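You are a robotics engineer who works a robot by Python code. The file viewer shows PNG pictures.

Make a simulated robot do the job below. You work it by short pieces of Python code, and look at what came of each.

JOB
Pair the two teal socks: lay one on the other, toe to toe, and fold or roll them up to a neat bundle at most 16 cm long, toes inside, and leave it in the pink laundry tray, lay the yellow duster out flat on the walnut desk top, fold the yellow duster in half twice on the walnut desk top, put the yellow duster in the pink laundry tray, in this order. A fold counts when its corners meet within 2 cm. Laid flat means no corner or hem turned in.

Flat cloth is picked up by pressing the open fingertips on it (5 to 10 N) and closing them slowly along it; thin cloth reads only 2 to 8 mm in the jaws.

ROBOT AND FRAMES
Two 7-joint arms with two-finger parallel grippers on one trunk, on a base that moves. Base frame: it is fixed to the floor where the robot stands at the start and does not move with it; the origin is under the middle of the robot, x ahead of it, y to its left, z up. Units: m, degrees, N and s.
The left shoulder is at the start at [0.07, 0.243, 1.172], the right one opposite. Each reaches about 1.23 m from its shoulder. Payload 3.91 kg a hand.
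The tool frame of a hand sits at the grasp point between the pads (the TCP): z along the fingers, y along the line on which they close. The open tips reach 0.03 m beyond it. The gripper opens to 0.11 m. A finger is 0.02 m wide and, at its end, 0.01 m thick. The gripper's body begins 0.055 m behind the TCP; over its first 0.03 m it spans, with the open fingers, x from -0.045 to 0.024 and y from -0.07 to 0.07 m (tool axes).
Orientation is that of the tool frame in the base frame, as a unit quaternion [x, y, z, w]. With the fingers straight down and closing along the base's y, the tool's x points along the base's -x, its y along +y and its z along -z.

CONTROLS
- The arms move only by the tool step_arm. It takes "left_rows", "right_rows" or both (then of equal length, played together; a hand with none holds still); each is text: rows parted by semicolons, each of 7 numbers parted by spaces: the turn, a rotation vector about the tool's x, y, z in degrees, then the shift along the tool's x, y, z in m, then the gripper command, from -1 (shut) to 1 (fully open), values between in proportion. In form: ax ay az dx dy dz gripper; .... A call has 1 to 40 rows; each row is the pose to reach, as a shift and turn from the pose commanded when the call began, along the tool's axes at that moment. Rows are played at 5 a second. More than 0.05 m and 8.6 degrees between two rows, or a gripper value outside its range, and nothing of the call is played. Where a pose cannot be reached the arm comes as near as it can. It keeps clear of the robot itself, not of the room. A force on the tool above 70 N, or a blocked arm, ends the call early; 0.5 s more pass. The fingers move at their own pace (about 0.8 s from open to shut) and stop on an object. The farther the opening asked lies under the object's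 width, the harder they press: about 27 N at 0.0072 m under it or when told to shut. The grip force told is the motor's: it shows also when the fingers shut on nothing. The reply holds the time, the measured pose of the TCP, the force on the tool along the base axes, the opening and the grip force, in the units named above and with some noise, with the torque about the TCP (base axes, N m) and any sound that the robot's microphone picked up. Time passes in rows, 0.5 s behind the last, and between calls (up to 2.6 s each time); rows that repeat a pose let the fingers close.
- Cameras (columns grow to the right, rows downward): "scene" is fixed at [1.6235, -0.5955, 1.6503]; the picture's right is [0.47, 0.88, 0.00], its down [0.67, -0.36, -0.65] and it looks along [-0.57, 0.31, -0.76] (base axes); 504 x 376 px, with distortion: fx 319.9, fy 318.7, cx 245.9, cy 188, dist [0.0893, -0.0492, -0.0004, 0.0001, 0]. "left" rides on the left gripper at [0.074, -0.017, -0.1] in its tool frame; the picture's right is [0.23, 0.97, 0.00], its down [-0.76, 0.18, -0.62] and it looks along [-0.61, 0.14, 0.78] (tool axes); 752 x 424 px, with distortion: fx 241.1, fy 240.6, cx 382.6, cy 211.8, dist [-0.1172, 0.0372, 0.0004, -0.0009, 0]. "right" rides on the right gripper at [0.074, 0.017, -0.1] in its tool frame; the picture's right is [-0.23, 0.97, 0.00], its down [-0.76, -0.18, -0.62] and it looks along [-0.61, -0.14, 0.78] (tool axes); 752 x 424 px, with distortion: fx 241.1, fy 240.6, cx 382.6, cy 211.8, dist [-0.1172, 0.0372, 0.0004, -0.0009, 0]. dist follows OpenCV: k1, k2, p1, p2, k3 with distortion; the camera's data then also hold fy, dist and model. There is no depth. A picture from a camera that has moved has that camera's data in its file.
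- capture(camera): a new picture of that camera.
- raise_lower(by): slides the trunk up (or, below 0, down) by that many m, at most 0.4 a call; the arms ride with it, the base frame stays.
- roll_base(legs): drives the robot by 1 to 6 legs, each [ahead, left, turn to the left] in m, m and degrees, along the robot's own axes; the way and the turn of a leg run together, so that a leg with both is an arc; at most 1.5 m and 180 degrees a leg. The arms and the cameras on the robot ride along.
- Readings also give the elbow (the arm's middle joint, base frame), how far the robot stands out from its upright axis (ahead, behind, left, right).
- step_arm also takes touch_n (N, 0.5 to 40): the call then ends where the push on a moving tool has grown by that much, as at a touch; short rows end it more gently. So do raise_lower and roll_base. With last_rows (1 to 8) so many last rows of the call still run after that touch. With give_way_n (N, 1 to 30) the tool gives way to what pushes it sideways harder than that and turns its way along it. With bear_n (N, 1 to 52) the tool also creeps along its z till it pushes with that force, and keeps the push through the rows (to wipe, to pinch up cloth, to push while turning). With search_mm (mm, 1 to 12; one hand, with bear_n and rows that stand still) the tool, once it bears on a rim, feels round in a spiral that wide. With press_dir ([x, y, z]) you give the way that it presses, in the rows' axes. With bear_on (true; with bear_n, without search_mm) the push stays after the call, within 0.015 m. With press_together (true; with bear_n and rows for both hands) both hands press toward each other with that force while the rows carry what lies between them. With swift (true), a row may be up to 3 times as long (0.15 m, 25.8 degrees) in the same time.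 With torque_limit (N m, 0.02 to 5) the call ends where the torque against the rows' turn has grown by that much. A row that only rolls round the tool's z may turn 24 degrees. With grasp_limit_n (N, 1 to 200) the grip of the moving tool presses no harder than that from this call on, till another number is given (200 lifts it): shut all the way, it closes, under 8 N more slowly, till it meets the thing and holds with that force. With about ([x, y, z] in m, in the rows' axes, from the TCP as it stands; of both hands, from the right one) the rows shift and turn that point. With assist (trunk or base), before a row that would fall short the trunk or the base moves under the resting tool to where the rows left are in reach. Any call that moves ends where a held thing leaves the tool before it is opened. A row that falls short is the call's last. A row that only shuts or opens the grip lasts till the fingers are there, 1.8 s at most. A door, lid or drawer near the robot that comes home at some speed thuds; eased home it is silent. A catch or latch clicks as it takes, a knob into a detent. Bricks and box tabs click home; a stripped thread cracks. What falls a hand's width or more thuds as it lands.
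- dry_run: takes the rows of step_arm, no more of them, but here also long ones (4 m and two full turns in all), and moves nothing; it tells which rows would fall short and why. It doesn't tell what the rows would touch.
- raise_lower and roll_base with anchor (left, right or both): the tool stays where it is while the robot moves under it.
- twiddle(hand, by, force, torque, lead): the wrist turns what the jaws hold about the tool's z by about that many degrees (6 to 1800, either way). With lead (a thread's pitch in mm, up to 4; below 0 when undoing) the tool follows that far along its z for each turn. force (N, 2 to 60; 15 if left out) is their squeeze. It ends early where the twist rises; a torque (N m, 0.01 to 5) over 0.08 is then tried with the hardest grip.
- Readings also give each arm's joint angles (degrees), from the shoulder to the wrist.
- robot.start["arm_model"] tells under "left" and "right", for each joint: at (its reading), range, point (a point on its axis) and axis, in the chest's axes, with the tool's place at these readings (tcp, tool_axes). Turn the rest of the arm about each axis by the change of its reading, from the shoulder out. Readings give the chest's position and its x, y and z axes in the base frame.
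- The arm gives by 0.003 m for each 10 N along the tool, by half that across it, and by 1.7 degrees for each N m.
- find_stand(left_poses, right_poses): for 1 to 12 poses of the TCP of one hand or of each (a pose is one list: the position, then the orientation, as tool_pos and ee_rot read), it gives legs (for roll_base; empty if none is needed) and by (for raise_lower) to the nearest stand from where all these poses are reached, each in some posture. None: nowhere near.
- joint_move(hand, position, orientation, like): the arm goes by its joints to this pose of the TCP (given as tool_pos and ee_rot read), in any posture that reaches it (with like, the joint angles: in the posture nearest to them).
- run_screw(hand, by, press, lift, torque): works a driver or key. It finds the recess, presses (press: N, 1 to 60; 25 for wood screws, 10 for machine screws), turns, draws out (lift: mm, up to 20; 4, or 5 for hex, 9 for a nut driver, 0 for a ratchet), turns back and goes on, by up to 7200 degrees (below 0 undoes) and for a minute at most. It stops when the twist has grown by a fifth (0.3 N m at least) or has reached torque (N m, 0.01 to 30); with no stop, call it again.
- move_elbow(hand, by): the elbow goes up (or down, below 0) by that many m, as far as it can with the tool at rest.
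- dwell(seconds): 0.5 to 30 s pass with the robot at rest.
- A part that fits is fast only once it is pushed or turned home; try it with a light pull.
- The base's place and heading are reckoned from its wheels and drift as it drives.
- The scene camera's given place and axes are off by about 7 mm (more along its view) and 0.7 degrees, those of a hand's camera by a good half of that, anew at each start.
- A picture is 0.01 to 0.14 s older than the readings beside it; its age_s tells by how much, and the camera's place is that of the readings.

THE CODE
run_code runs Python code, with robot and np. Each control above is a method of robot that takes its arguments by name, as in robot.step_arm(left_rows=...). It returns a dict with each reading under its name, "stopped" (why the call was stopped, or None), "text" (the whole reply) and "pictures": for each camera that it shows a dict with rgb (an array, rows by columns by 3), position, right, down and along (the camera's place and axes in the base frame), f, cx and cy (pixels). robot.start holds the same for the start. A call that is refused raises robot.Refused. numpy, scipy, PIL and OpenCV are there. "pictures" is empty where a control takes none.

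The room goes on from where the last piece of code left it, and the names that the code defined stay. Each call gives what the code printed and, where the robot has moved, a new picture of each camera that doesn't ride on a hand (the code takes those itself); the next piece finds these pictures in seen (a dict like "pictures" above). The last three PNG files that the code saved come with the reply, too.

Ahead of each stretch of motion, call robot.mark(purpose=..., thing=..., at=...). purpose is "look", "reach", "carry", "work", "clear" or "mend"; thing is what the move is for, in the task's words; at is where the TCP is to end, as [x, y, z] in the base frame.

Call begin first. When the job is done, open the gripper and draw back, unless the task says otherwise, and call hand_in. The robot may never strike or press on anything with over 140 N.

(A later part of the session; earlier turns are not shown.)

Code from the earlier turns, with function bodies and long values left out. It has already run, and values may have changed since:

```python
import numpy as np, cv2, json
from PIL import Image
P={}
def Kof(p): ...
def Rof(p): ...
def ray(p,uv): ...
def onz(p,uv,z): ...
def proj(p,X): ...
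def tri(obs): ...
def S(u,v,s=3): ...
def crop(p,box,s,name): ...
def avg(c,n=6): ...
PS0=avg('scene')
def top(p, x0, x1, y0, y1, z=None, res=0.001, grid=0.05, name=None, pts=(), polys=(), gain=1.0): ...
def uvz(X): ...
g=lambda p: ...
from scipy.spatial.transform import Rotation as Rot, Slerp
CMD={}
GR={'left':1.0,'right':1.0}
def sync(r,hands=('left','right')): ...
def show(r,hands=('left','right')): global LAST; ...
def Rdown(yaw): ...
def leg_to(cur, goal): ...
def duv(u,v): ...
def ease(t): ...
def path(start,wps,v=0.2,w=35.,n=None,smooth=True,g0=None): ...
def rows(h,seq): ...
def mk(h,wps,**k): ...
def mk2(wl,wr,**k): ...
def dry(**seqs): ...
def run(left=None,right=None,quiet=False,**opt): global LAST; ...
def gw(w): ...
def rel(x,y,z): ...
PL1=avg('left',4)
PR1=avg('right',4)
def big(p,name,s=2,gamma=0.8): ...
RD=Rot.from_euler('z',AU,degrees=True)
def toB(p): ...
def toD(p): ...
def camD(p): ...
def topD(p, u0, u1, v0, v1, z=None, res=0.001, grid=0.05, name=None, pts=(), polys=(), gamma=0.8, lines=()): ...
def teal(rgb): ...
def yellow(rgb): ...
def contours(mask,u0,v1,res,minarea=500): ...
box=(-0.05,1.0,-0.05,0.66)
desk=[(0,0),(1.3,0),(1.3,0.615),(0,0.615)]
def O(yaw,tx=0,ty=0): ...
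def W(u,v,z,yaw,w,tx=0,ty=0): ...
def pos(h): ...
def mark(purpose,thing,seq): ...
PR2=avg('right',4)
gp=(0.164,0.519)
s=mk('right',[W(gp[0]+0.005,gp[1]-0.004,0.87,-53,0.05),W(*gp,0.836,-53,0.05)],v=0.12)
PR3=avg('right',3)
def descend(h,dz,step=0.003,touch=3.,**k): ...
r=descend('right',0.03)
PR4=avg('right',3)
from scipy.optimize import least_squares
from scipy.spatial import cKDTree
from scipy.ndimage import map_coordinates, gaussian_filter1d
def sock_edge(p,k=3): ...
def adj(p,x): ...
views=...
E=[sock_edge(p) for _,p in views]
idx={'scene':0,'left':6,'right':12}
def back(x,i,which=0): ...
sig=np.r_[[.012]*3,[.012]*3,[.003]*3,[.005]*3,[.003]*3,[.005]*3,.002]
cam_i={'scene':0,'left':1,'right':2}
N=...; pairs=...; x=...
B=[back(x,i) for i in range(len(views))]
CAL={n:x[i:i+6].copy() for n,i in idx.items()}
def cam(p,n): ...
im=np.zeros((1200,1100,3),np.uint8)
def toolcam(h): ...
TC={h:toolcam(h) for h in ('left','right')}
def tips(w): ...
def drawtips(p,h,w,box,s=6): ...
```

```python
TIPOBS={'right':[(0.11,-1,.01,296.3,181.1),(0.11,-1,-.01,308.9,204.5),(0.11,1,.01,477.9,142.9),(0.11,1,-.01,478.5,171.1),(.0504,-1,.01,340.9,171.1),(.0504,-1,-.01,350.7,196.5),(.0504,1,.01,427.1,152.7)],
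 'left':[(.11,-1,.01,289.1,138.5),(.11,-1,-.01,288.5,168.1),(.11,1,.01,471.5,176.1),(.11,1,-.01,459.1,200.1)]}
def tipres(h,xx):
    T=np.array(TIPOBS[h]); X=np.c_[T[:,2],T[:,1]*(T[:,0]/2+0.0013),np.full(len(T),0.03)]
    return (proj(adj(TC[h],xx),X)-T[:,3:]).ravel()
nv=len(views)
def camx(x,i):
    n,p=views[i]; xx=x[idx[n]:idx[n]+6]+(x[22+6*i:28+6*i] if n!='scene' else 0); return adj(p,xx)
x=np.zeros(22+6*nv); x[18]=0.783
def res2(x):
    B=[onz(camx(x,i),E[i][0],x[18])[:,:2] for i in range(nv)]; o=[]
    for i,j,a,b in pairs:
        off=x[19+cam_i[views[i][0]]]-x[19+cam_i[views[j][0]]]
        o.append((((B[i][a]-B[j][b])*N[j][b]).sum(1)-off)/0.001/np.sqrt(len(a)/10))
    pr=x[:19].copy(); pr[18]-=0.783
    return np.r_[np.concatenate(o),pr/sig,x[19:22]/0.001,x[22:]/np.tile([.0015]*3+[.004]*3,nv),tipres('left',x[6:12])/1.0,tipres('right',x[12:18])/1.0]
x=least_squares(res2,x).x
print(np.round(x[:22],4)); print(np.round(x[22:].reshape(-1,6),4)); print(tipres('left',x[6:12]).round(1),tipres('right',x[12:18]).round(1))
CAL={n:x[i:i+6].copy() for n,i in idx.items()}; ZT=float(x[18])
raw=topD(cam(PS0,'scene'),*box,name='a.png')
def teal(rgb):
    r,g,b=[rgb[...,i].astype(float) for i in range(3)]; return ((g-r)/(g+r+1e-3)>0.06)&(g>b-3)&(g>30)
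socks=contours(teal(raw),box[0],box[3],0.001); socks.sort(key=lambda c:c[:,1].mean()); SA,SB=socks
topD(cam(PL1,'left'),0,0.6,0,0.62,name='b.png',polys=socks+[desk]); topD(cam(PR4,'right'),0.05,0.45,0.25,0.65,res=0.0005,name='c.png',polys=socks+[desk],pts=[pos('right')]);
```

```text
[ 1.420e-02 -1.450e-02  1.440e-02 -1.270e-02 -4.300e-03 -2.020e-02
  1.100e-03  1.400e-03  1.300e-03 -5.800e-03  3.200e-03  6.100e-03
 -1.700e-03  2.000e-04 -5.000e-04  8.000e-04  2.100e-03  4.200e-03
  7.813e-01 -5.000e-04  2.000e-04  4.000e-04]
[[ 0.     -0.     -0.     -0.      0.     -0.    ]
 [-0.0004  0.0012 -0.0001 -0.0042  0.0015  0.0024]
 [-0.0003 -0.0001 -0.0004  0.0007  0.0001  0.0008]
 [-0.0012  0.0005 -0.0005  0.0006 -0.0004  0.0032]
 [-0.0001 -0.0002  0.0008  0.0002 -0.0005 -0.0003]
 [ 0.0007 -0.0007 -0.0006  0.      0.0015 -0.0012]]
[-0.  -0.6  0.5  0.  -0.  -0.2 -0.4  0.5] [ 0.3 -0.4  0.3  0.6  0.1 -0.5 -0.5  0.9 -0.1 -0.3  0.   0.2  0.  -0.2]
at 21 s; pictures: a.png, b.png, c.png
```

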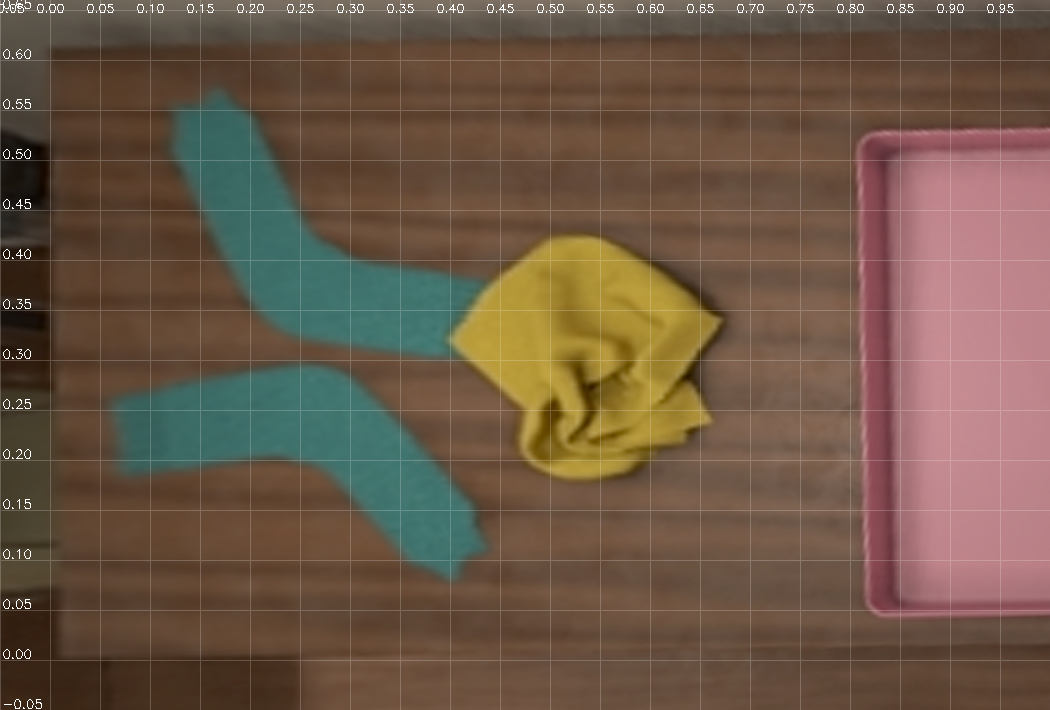

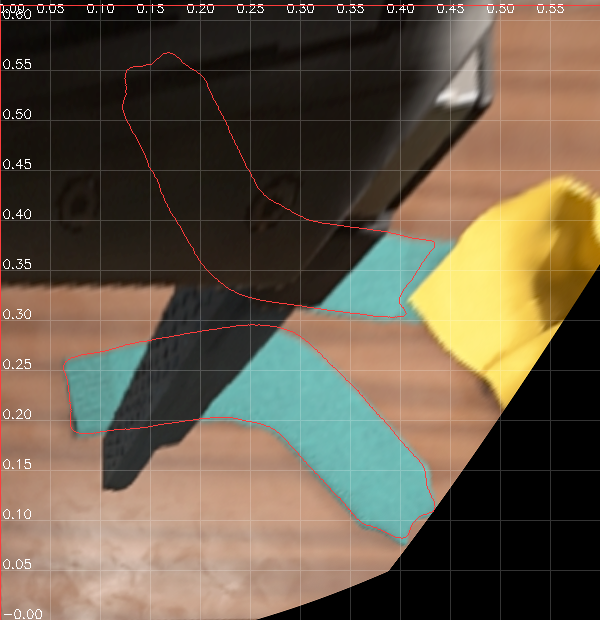

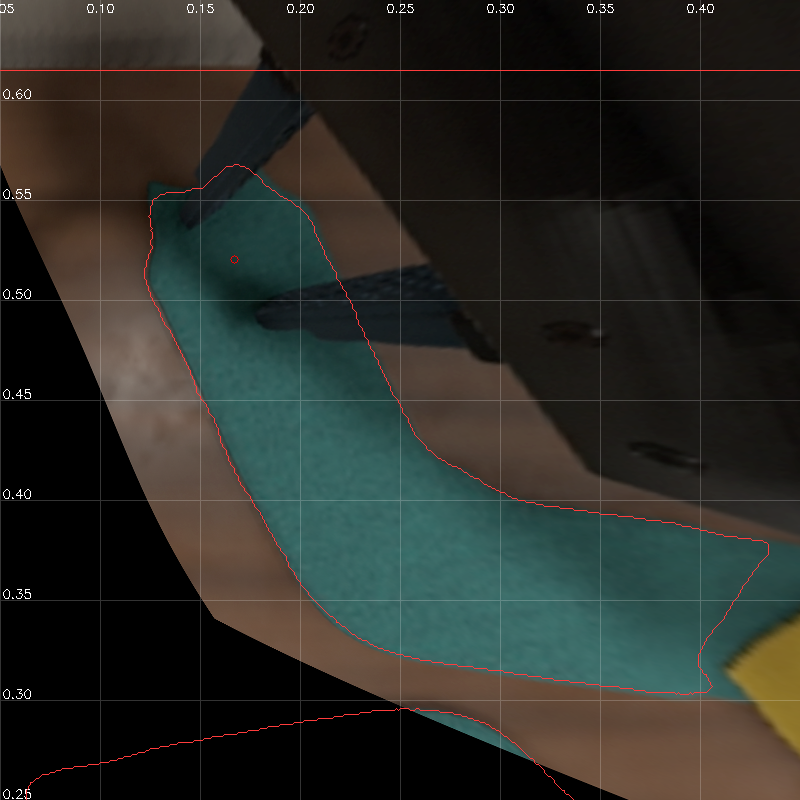

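```python
def pinch_seq(h,pre=3,n=8,post=2,shift=(0,0,0)):
    p,R=CMD[h]; g0=GR[h]; sh=RD.apply(np.array(shift,float))
    return [(p,R,g0)]*pre+[(p+sh*(i+1)/n,R,g0+(-1-g0)*(i+1)/n) for i in range(n)]+[(p+sh,R,-1.)]*post
s=pinch_seq('right'); mark('work','teal sock',s)
r=run(right=s,bear_n=7); print(pos('right'))
PR5=avg('right',3); big(PR5,'a.png',gamma=0.6)
```

```text
t 30.1 stopped: None | base [0.4954, -0.8486, 71.3]
  right [0.6345, 0.0962, 0.813] F [0.8, -1.1, 8.8] w 0.0037 g 26.4 q [76.6, -0.5, -84.3, 51.8, -104.1, 85.9, -74.7] elb [0.8799, -0.3503, 1.0524]
   ["right joints allow a turn about the tool's z of: [250.0, -90.0]"]
[0.16657385 0.51923666 0.813     ]
at 30 s; pictures: scene, a.png
```

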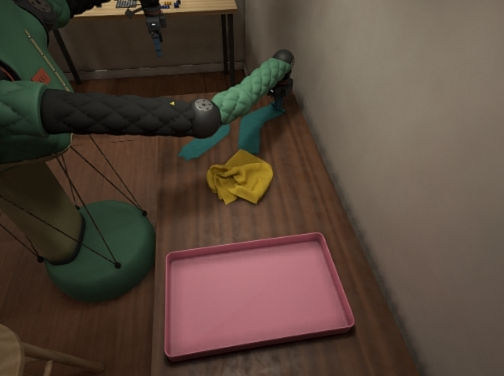

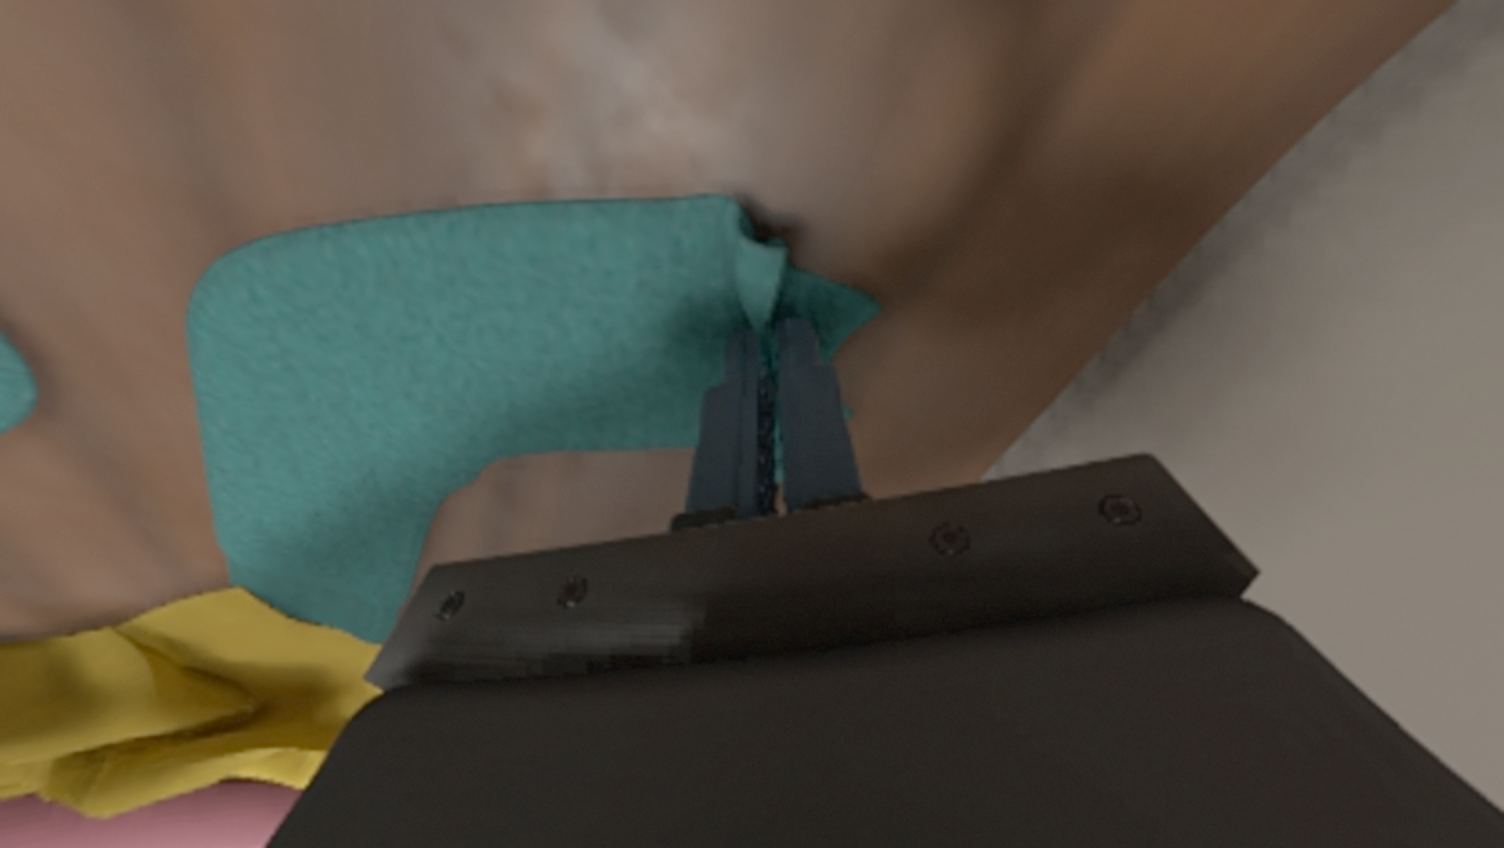

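```python
def R2(a): a=np.radians(a); return np.array([[np.cos(a),-np.sin(a)],[np.sin(a),np.cos(a)]])
def fit2d(src,dst,x0,fs=0.003):
    T=cKDTree(dst); c=src.mean(0)
    f=lambda x:T.query((src-c)@R2(x[0]).T+c+x[1:])[0]
    x=least_squares(f,x0,loss='soft_l1',f_scale=fs,x_scale=[10,.02,.02]).x
    return x,(lambda q:(np.array(q)-c)@R2(x[0]).T+c+x[1:]),np.median(f(x))
SBv=SB[SB[:,0]<0.39]
xf,B2A,e=fit2d(SBv,SA,[-160,*(SA.mean(0)-SBv.mean(0)+[0.03,-0.02])]); print(xf,e)
G=np.array([0.1667,0.520]); ydir=np.array([np.cos(np.radians(127)),np.sin(np.radians(127))])
Gm=G-0.025*ydir
GA=B2A(G); GmA=B2A(Gm); print('grip centre on A',GA,'main side',GmA)
yawA=-53+xf[0]; dA=R2(xf[0])@(-ydir); print(yawA,dA)
L=(SA-GmA)@dA; k=L.argmax(); print('hang',L.max(),SA[k],'start above',GmA+dA*L.max())
st=GmA+dA*L.max()
s=mk('right',[W(0.168,0.505,0.87,-53,0),W(0.16,0.44,1.08,-53,0),W(0.14,0.40,1.19,-75,0),W(0.115,0.36,1.205,-150,0),W(*st,1.205,yawA,0)],v=0.18,w=38)
print(len(s)); dry(right=s)
```

```text
[-1.63183568e+02  5.63425570e-02 -2.21824874e-01] 0.0008578308478814598
grip centre on A [0.38739932 0.13067923] main side [0.36722108 0.14543859]
-216.1835680061759 [-0.80712966  0.59037421]
hang 0.31097532754189144 [0.065 0.259] start above [0.11622367 0.3290304 ]
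32
DRY every row is in reach
at 30 s; pictures: scene
```

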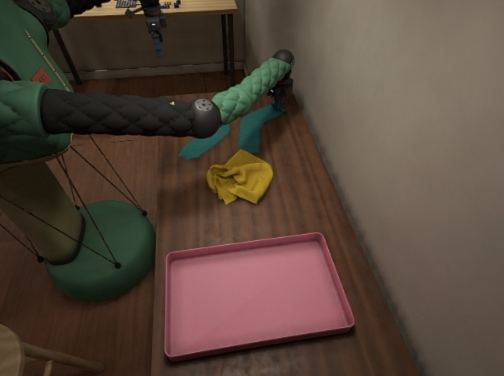

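```python
s=mk('right',[W(0.168,0.505,0.87,-53,0),W(0.16,0.45,1.06,-53,0),W(0.145,0.41,1.16,-72,0),W(0.125,0.36,1.175,-150,0),W(*st,1.17,yawA,0)],v=0.16,w=38)
mark('carry','teal sock',s); r=run(right=s); print(pos('right'))
def snap(n=3):
    global cS,cL,cR
    cS=cam(avg('scene',n),'scene'); cL=cam(avg('left',n),'left'); cR=cam(avg('right',n),'right')
snap(); big(cL,'a.png'); big(cR,'b.png',gamma=0.7); crop(cS,(130,0,330,200),5,'c.png')
```

```text
t 36.9 stopped: None | base [0.4954, -0.8486, 71.3]
  right [0.5236, -0.0674, 1.1634] F [-1.3, 0.4, -0.6] w 0.0037 g 26.9 q [101.3, 5.1, -84.0, 82.4, -80.5, 98.4, 115.2] elb [0.931, -0.3578, 1.2849]
   ["right joints allow a turn about the tool's z of: [60.0, -280.0]"]
[0.11555832 0.32828854 1.1634    ]
at 37 s; pictures: scene, a.png, b.png, c.png
```

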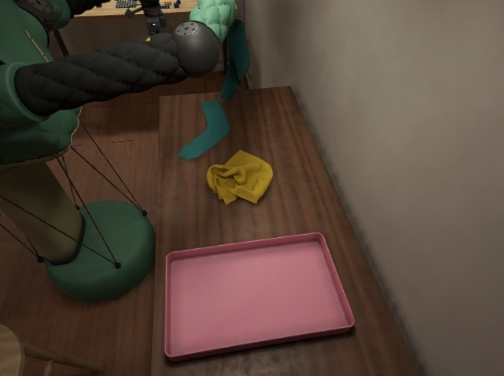

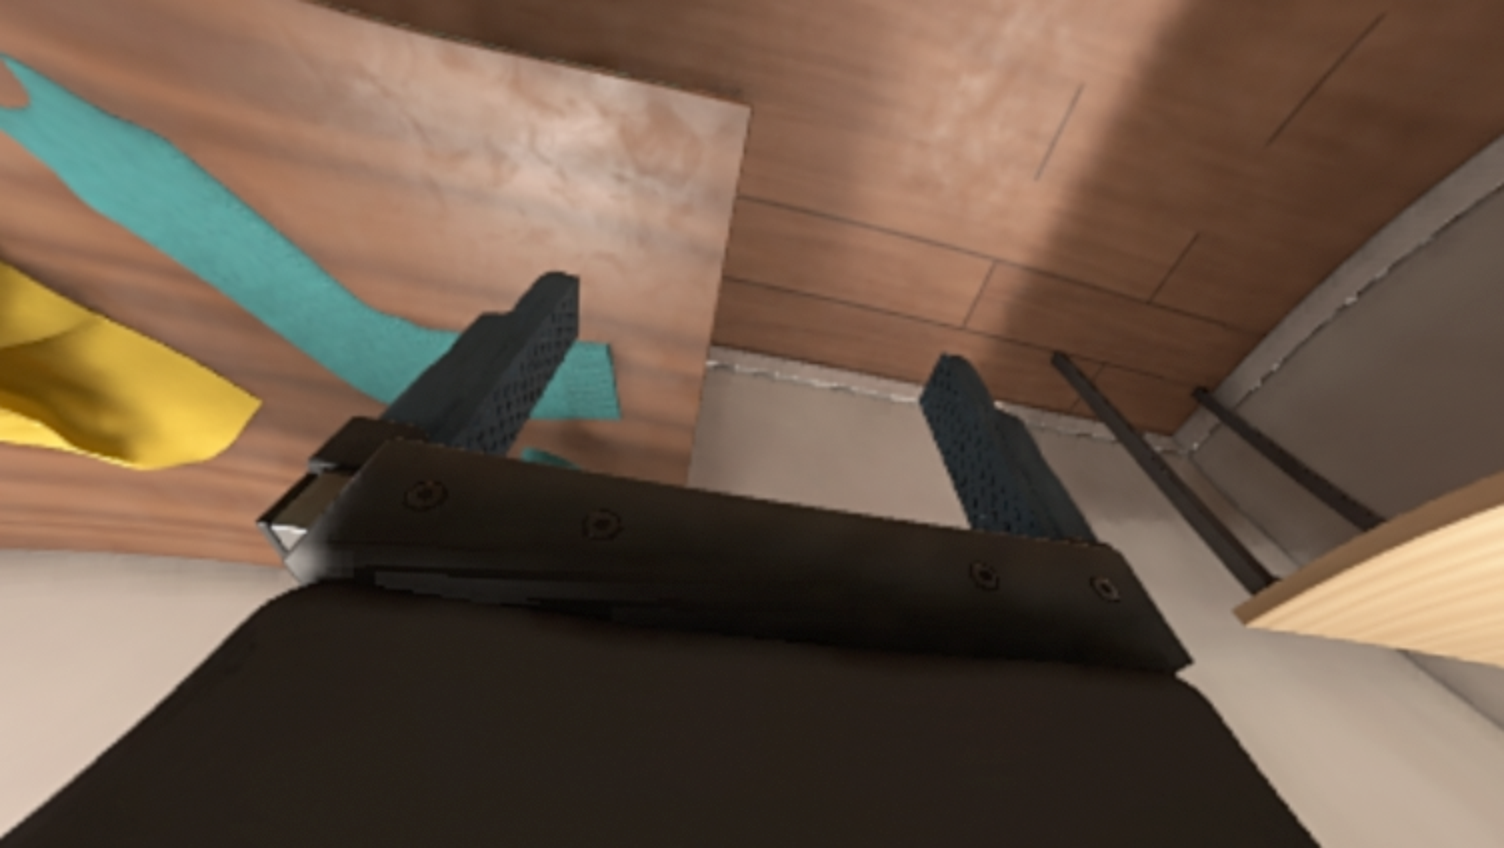

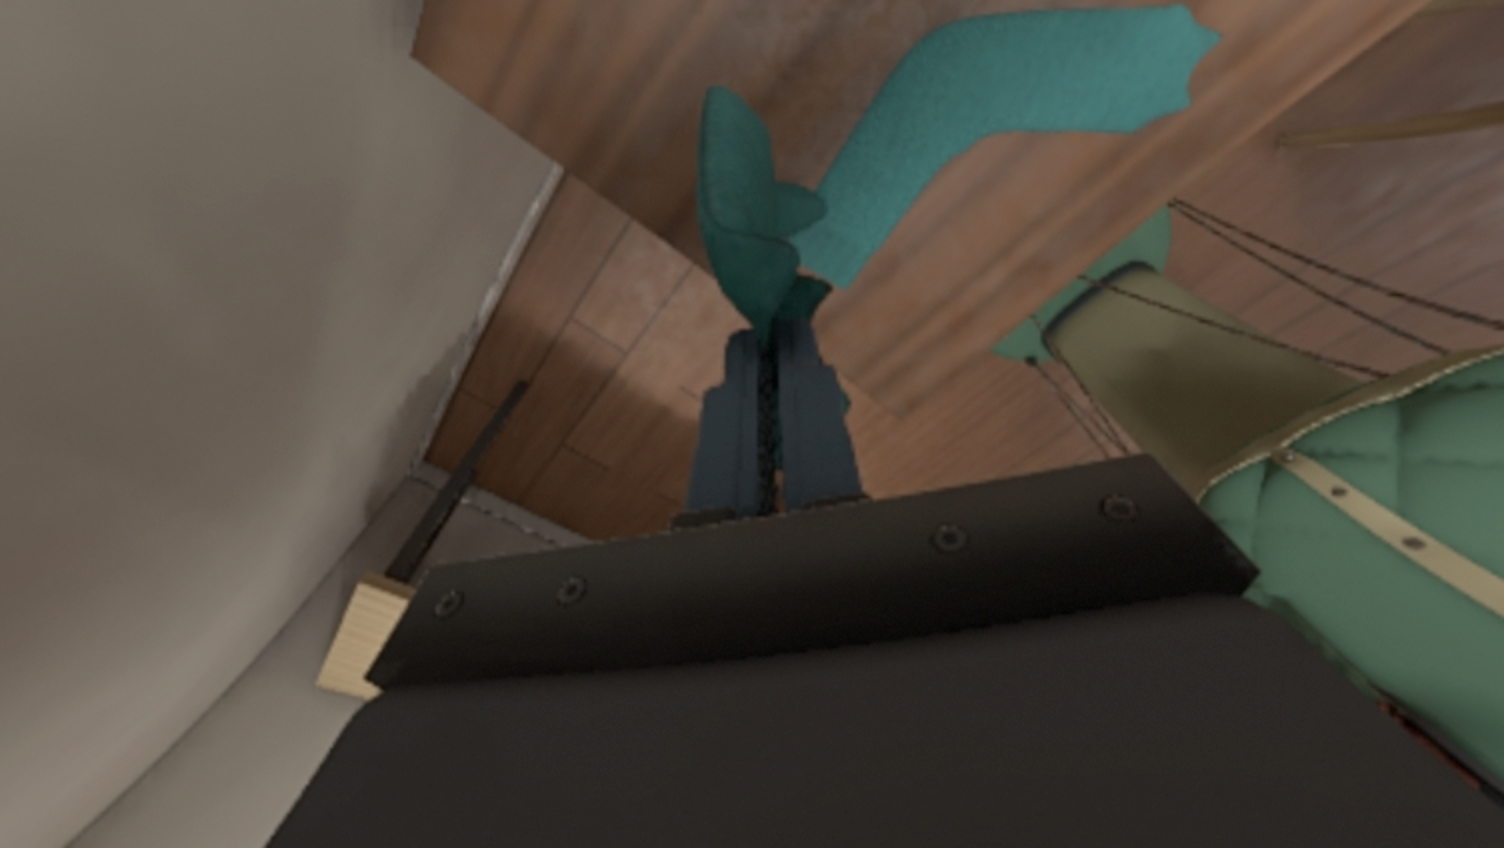

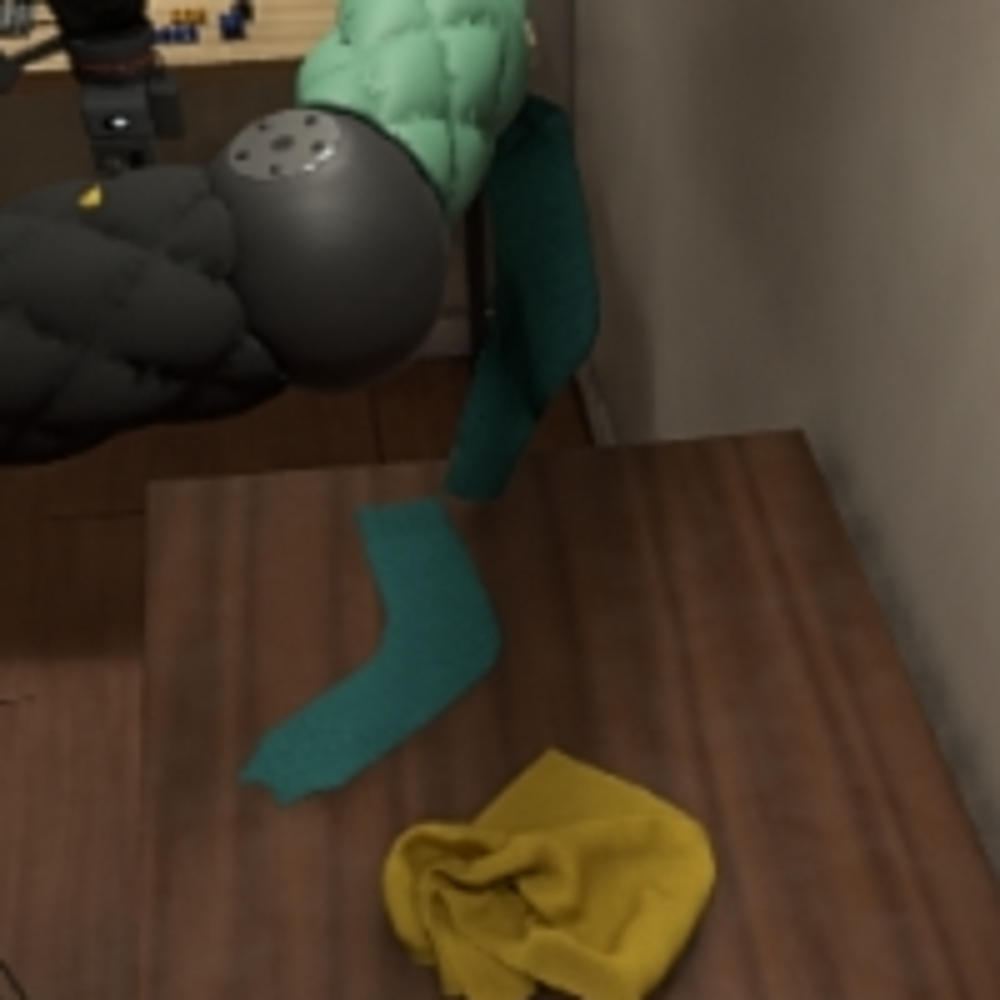

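```python
def C(u,v,x0,y0,s): return (x0+(u+.5)/s-.5,y0+(v+.5)/s-.5)
for a in [(498,497),(445,492),(470,499)]:
    print(a,tri([(cS,C(*a,130,0,5)),(cL,S(523,452,2))]))
    print(a,tri([(cS,C(*a,130,0,5)),(cL,S(523,452,2)),(cR,S(826,207,2))]))
print('heel',tri([(cS,C(598,320,130,0,5)),(cR,S(718,87,2))]))
def zoom(p,box,s,name,gamma=0.6,pts=()):
    im=np.array(Image.fromarray((255*(p['rgb']/255.)**gamma).astype(np.uint8)).crop(box).resize(((box[2]-box[0])*s,(box[3]-box[1])*s),Image.BICUBIC))
    if len(pts):
        for q in proj(p,pts): cv2.circle(im,(int((q[0]+.5-box[0])*s),int((q[1]+.5-box[1])*s)),4,(255,0,0),-1)
    if name: Image.fromarray(im).save(name)
    return im
zoom(cS,(200,10,270,120),9,'a.png'); zoom(cR,(330,30,450,170),7,'b.png'); zoom(cL,(230,190,330,250),9,'c.png');
```

```text
(498, 497) (array([0.13776206, 0.30025642, 0.81861802]), [0.012666473999450695, 0.012666473999450846])
(498, 497) (array([0.13434103, 0.28679584, 0.82678182]), [0.022530115677518767, 0.00889385319386466, 0.017145344774456544])
(445, 492) (array([0.13147378, 0.26527164, 0.83455463]), [0.001168723132659776, 0.001168723132660052])
(445, 492) (array([0.13085488, 0.26782675, 0.83286425]), [0.0033527498256648953, 0.0011802463244811447, 0.0033825874451863442])
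(470, 499) (array([0.13565856, 0.28242385, 0.82450143]), [0.003906788819650521, 0.0039067888196503385])
(470, 499) (array([0.13301902, 0.27689652, 0.82763993]), [0.008498744808232992, 0.0029272442936190703, 0.007478635774395351])
heel (array([0.15263117, 0.39017354, 0.99161105]), [0.0003669976507865634, 0.00036699765078644045])
at 37 s; pictures: a.png, b.png, c.png
```

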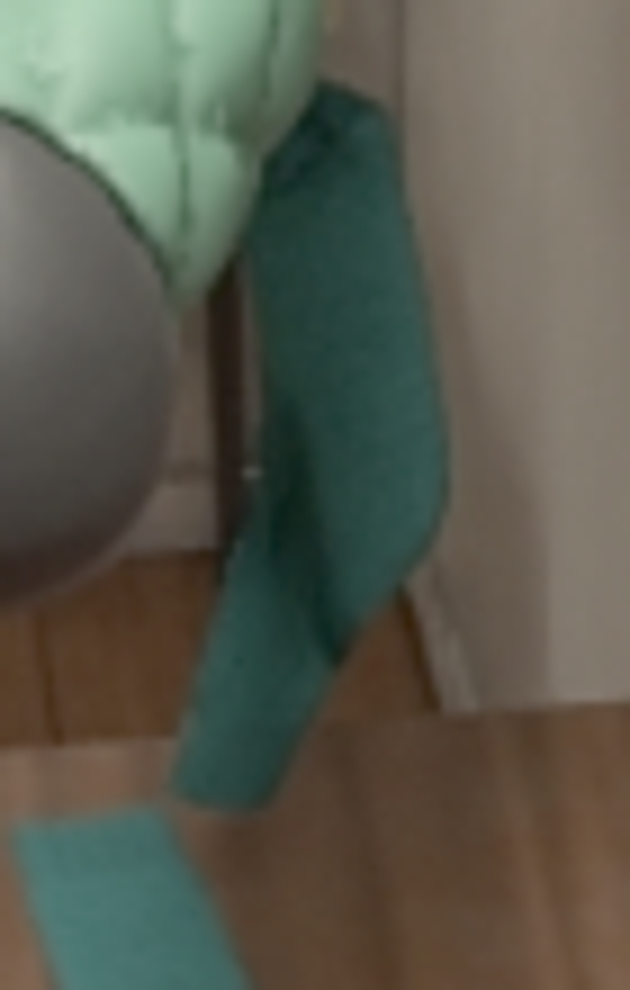

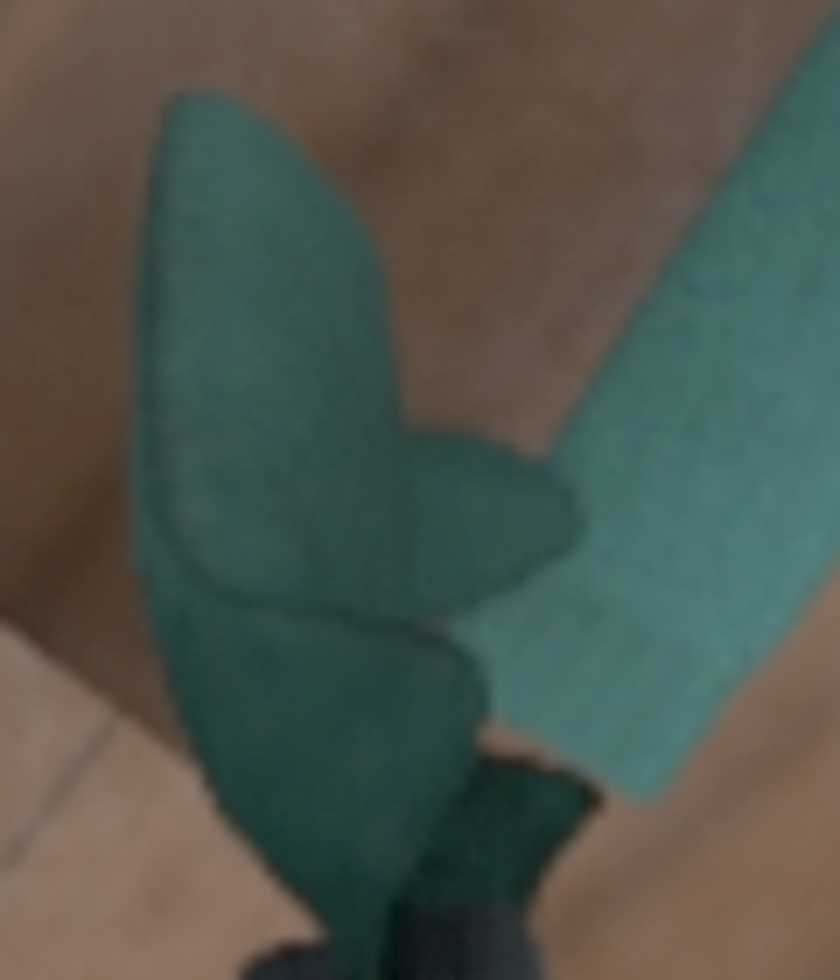

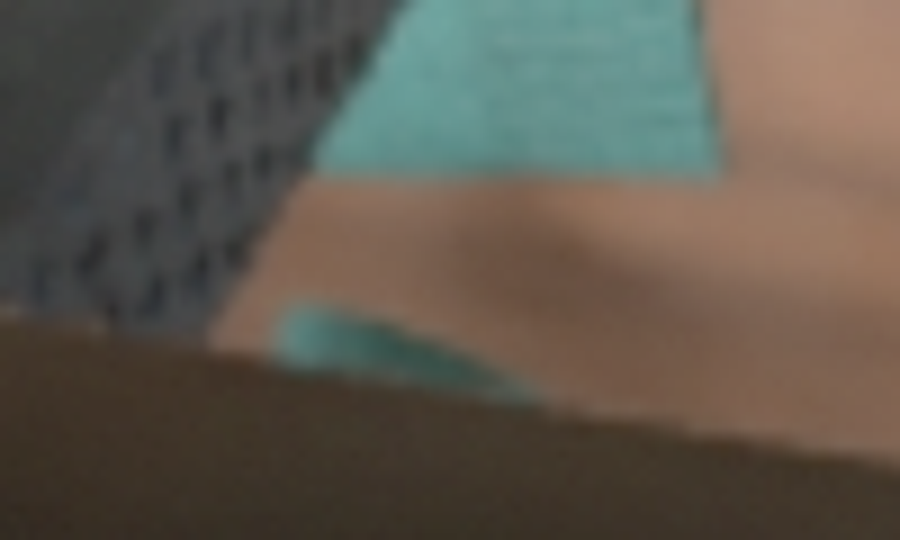

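```python
s=mk('right',[W(0.055,0.318,1.145,yawA,0),W(0.05,0.315,1.122,yawA,0),W(0.10,0.305,1.095,yawA,0),W(0.165,0.288,1.06,yawA,0)],v=0.07)
mark('carry','teal sock',[W(0.37,0.143,0.82,yawA,0)]); r=run(right=s); print(pos('right'))
snap(); topD(cS,0,0.5,0.0,0.45,res=0.0006,name='a.png',polys=[SA]); zoom(cR,(280,0,600,220),4,'b.png'); zoom(cL,(130,120,380,260),5,'c.png');
```

```text
t 41.1 stopped: None | base [0.4954, -0.8486, 71.3]
  right [0.5559, -0.1237, 1.0603] F [-1.2, 0.2, 0.0] w 0.0037 g 26.9 q [95.6, 12.1, -87.5, 95.5, -84.4, 92.4, 120.1] elb [0.9938, -0.3821, 1.2271]
   ["right joints allow a turn about the tool's z of: [50.0, -290.0]"]
[0.16455752 0.28572027 1.0603    ]
at 41 s; pictures: scene, a.png, b.png, c.png
```

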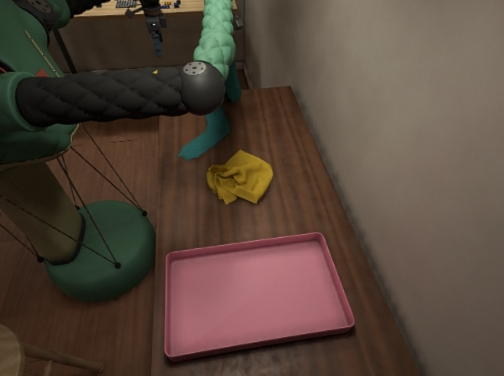

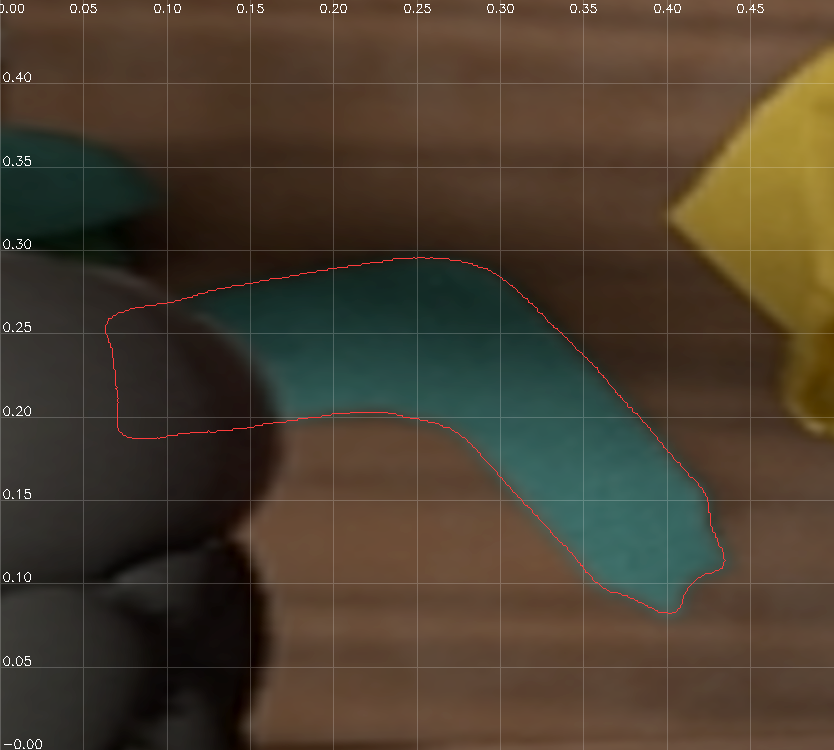

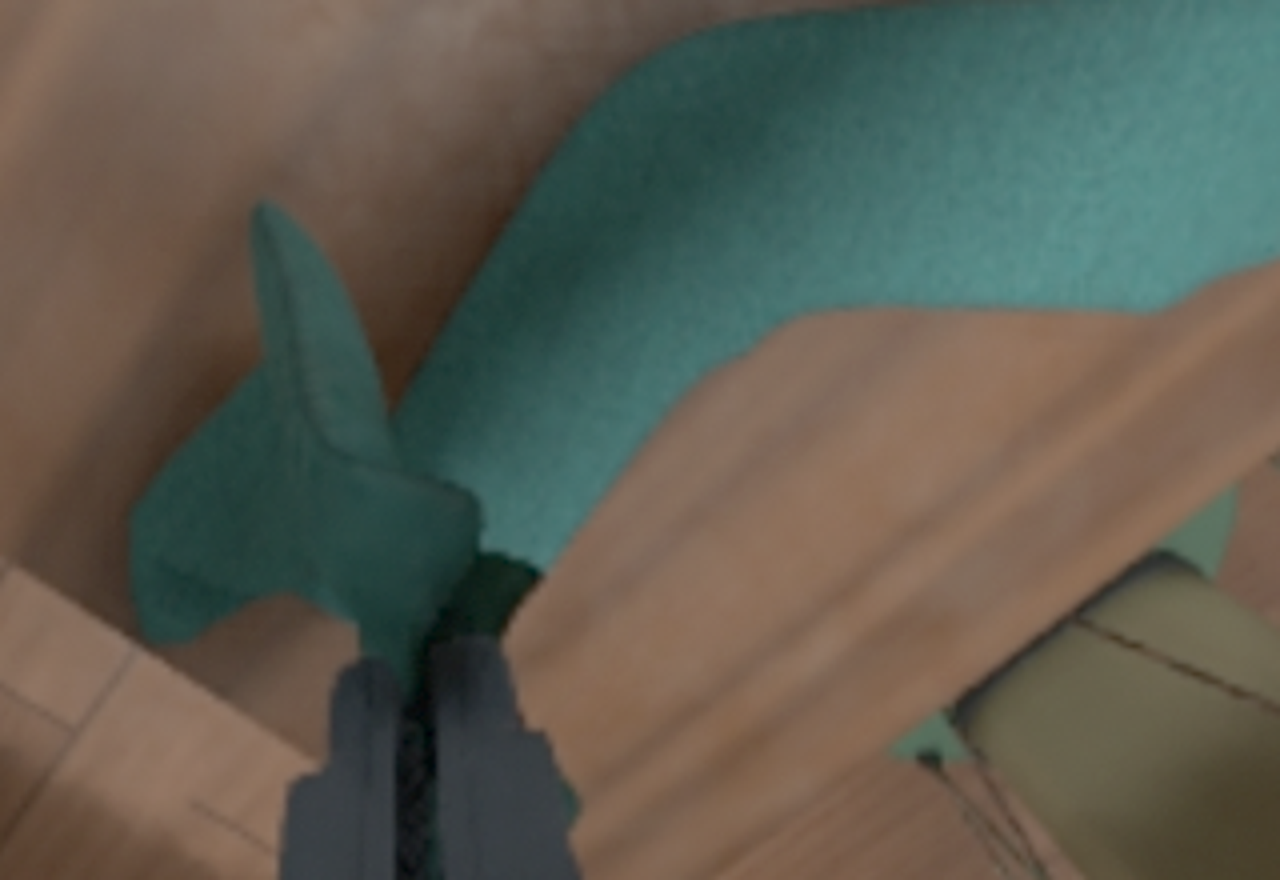

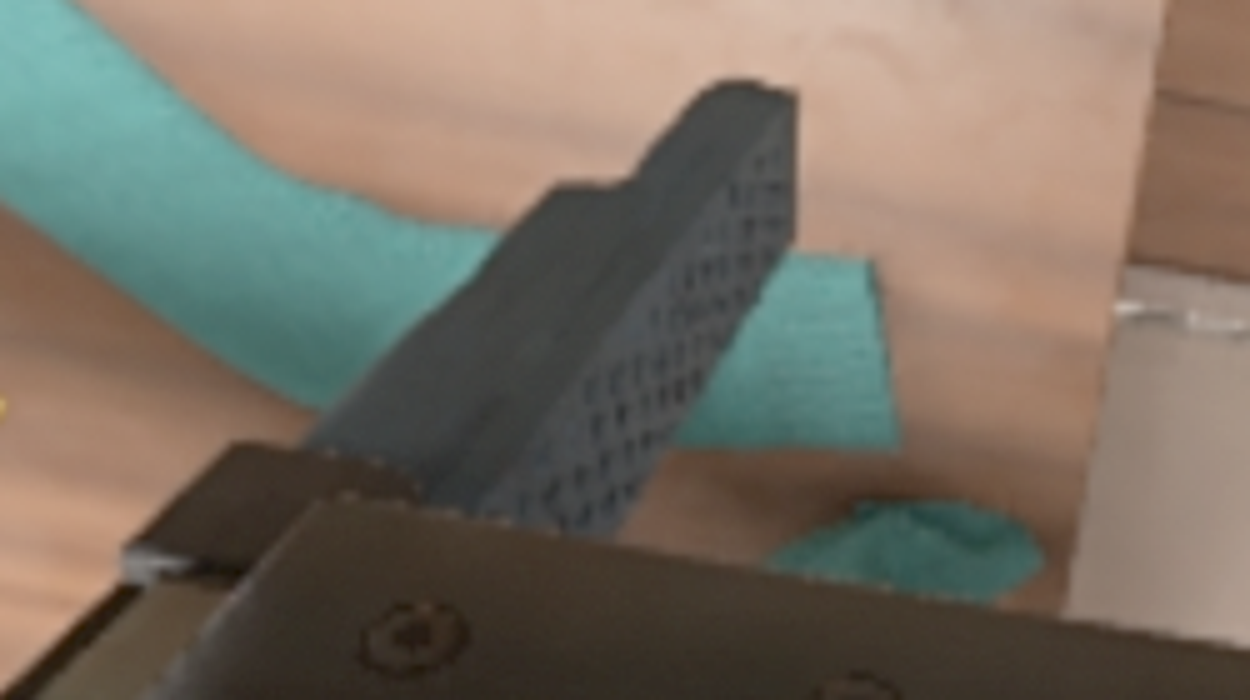

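```python
snap(); topD(cL,-0.05,0.35,0.1,0.45,res=0.0005,name='a.png',polys=[SA]); topD(cR,-0.05,0.35,0.1,0.5,res=0.0005,name='b.png',polys=[SA],gamma=0.6); zoom(cS,(190,0,270,130),8,'c.png');
```

```text
at 42 s; pictures: a.png, b.png, c.png
```

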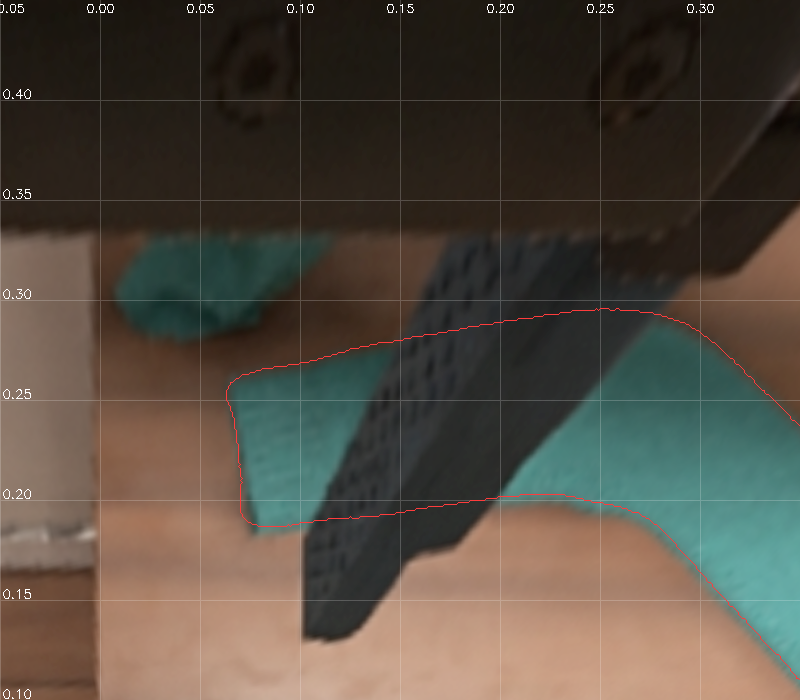

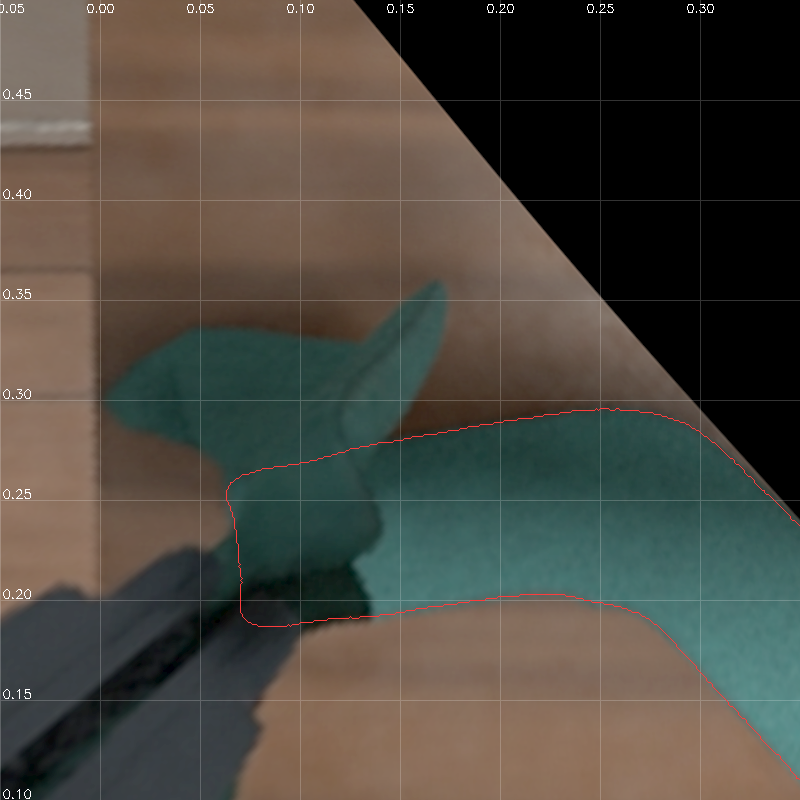

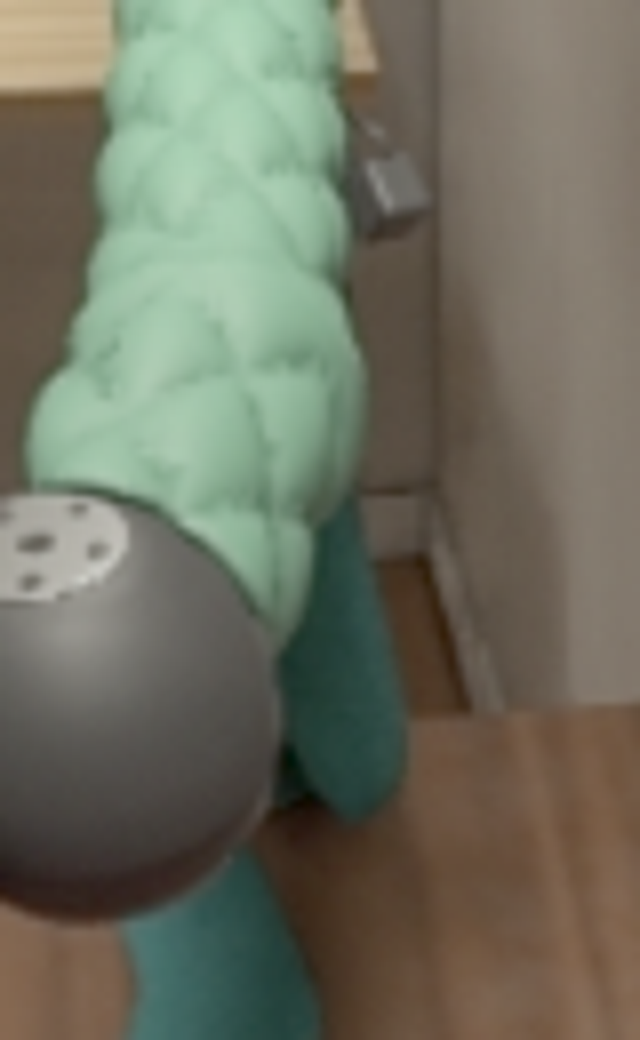

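```python
s=mk('right',[W(0.20,0.235,1.068,yawA,0),W(0.235,0.205,1.06,yawA,0)],v=0.06)
r=run(right=s); print(pos('right'))
snap(); topD(cL,-0.05,0.35,0.1,0.45,res=0.0005,name='a.png',polys=[SA]); topD(cR,-0.05,0.35,0.1,0.5,res=0.0005,name='b.png',polys=[SA],gamma=0.6)
```

```text
t 44.2 stopped: None | base [0.4954, -0.8486, 71.3]
  right [0.5942, -0.2236, 1.0616] F [0.7, 0.0, -1.1] w 0.0037 g 26.8 q [95.8, 20.3, -86.7, 111.4, -83.3, 92.3, 127.8] elb [1.0629, -0.4191, 1.2277]
   ["right joints allow a turn about the tool's z of: [40.0, -300.0]"]
[0.23354376 0.2039413  1.0616    ]
at 44 s; pictures: scene, a.png, b.png
```

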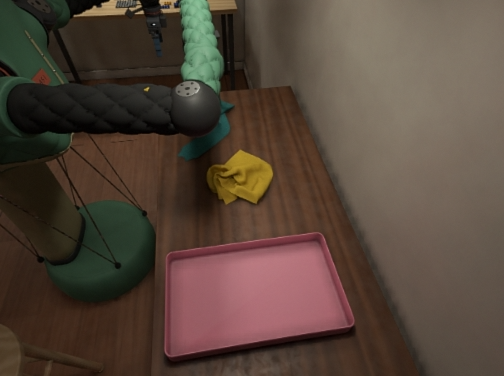

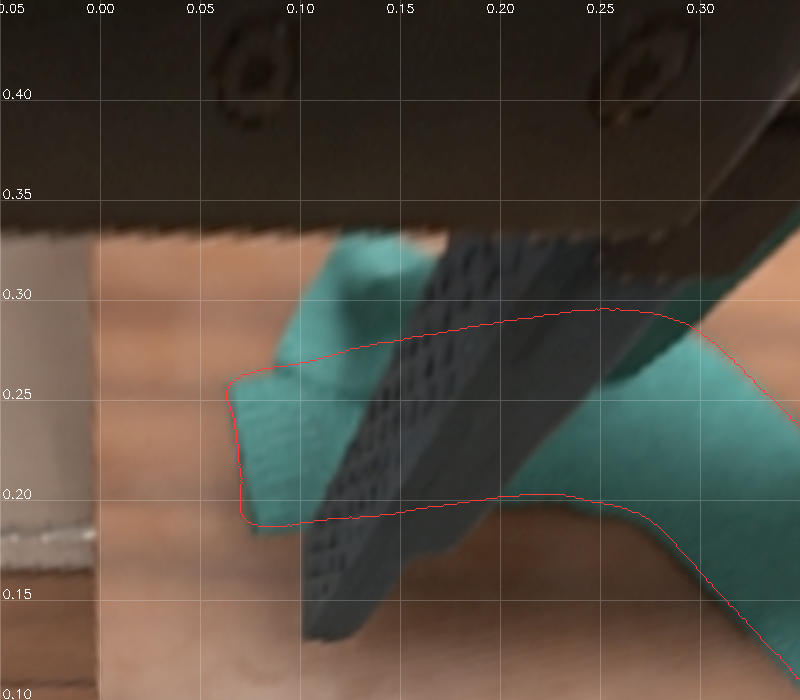

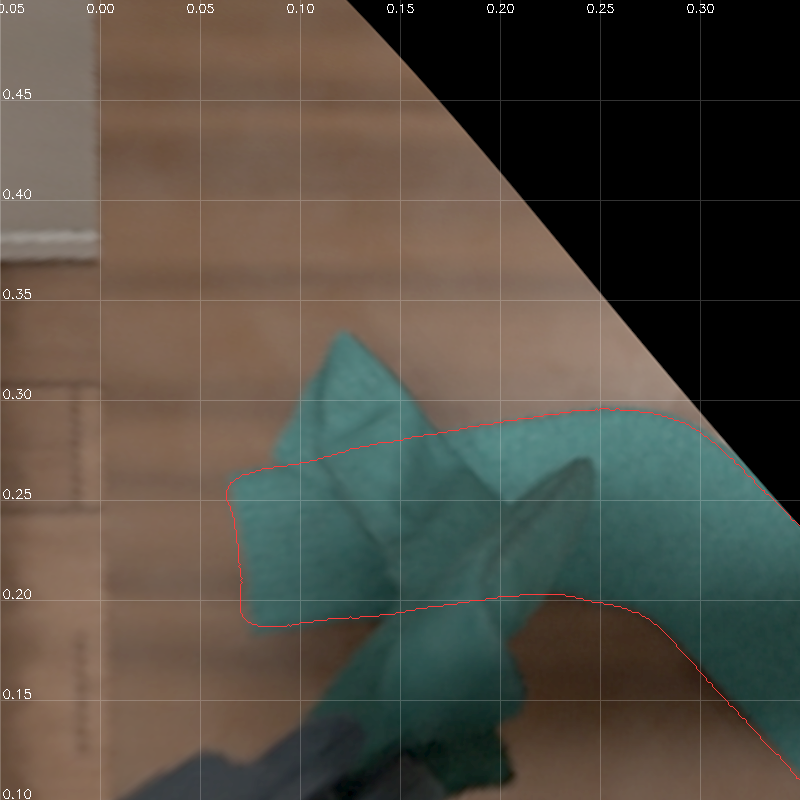

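```python
s=mk('right',[W(0.16,0.25,1.12,yawA,0),W(0.10,0.25,1.152,-208,0),W(0.0,0.228,1.155,-200,0)],v=0.07)
mark('mend','teal sock',s); r=run(right=s); print(pos('right'))
```

```text
t 49.1 stopped: None | base [0.4954, -0.8486, 71.3]
  right [0.3815, -0.127, 1.156] F [0.5, -0.1, 0.0] w 0.0037 g 27.2 q [101.5, -4.8, -82.9, 83.4, -79.9, 96.5, 109.7] elb [0.8437, -0.337, 1.2827]
   ["right joints allow a turn about the tool's z of: [60.0, -280.0]"]
[9.16082008e-04 2.25323843e-01 1.15600000e+00]
at 49 s; pictures: scene
```

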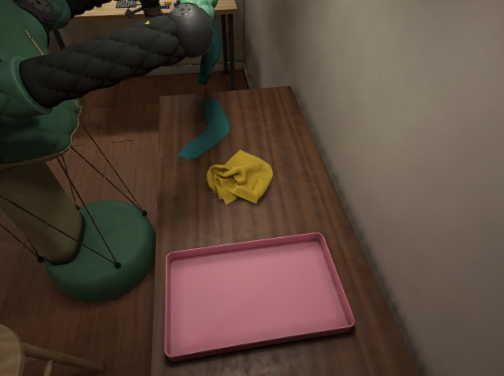

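```python
snap(); zoom(cS,(180,0,270,130),8,'a.png'); zoom(cR,(300,20,480,190),5,'b.png'); zoom(cL,(240,130,420,270),6,'c.png');
```

```text
at 50 s; pictures: a.png, b.png, c.png
```

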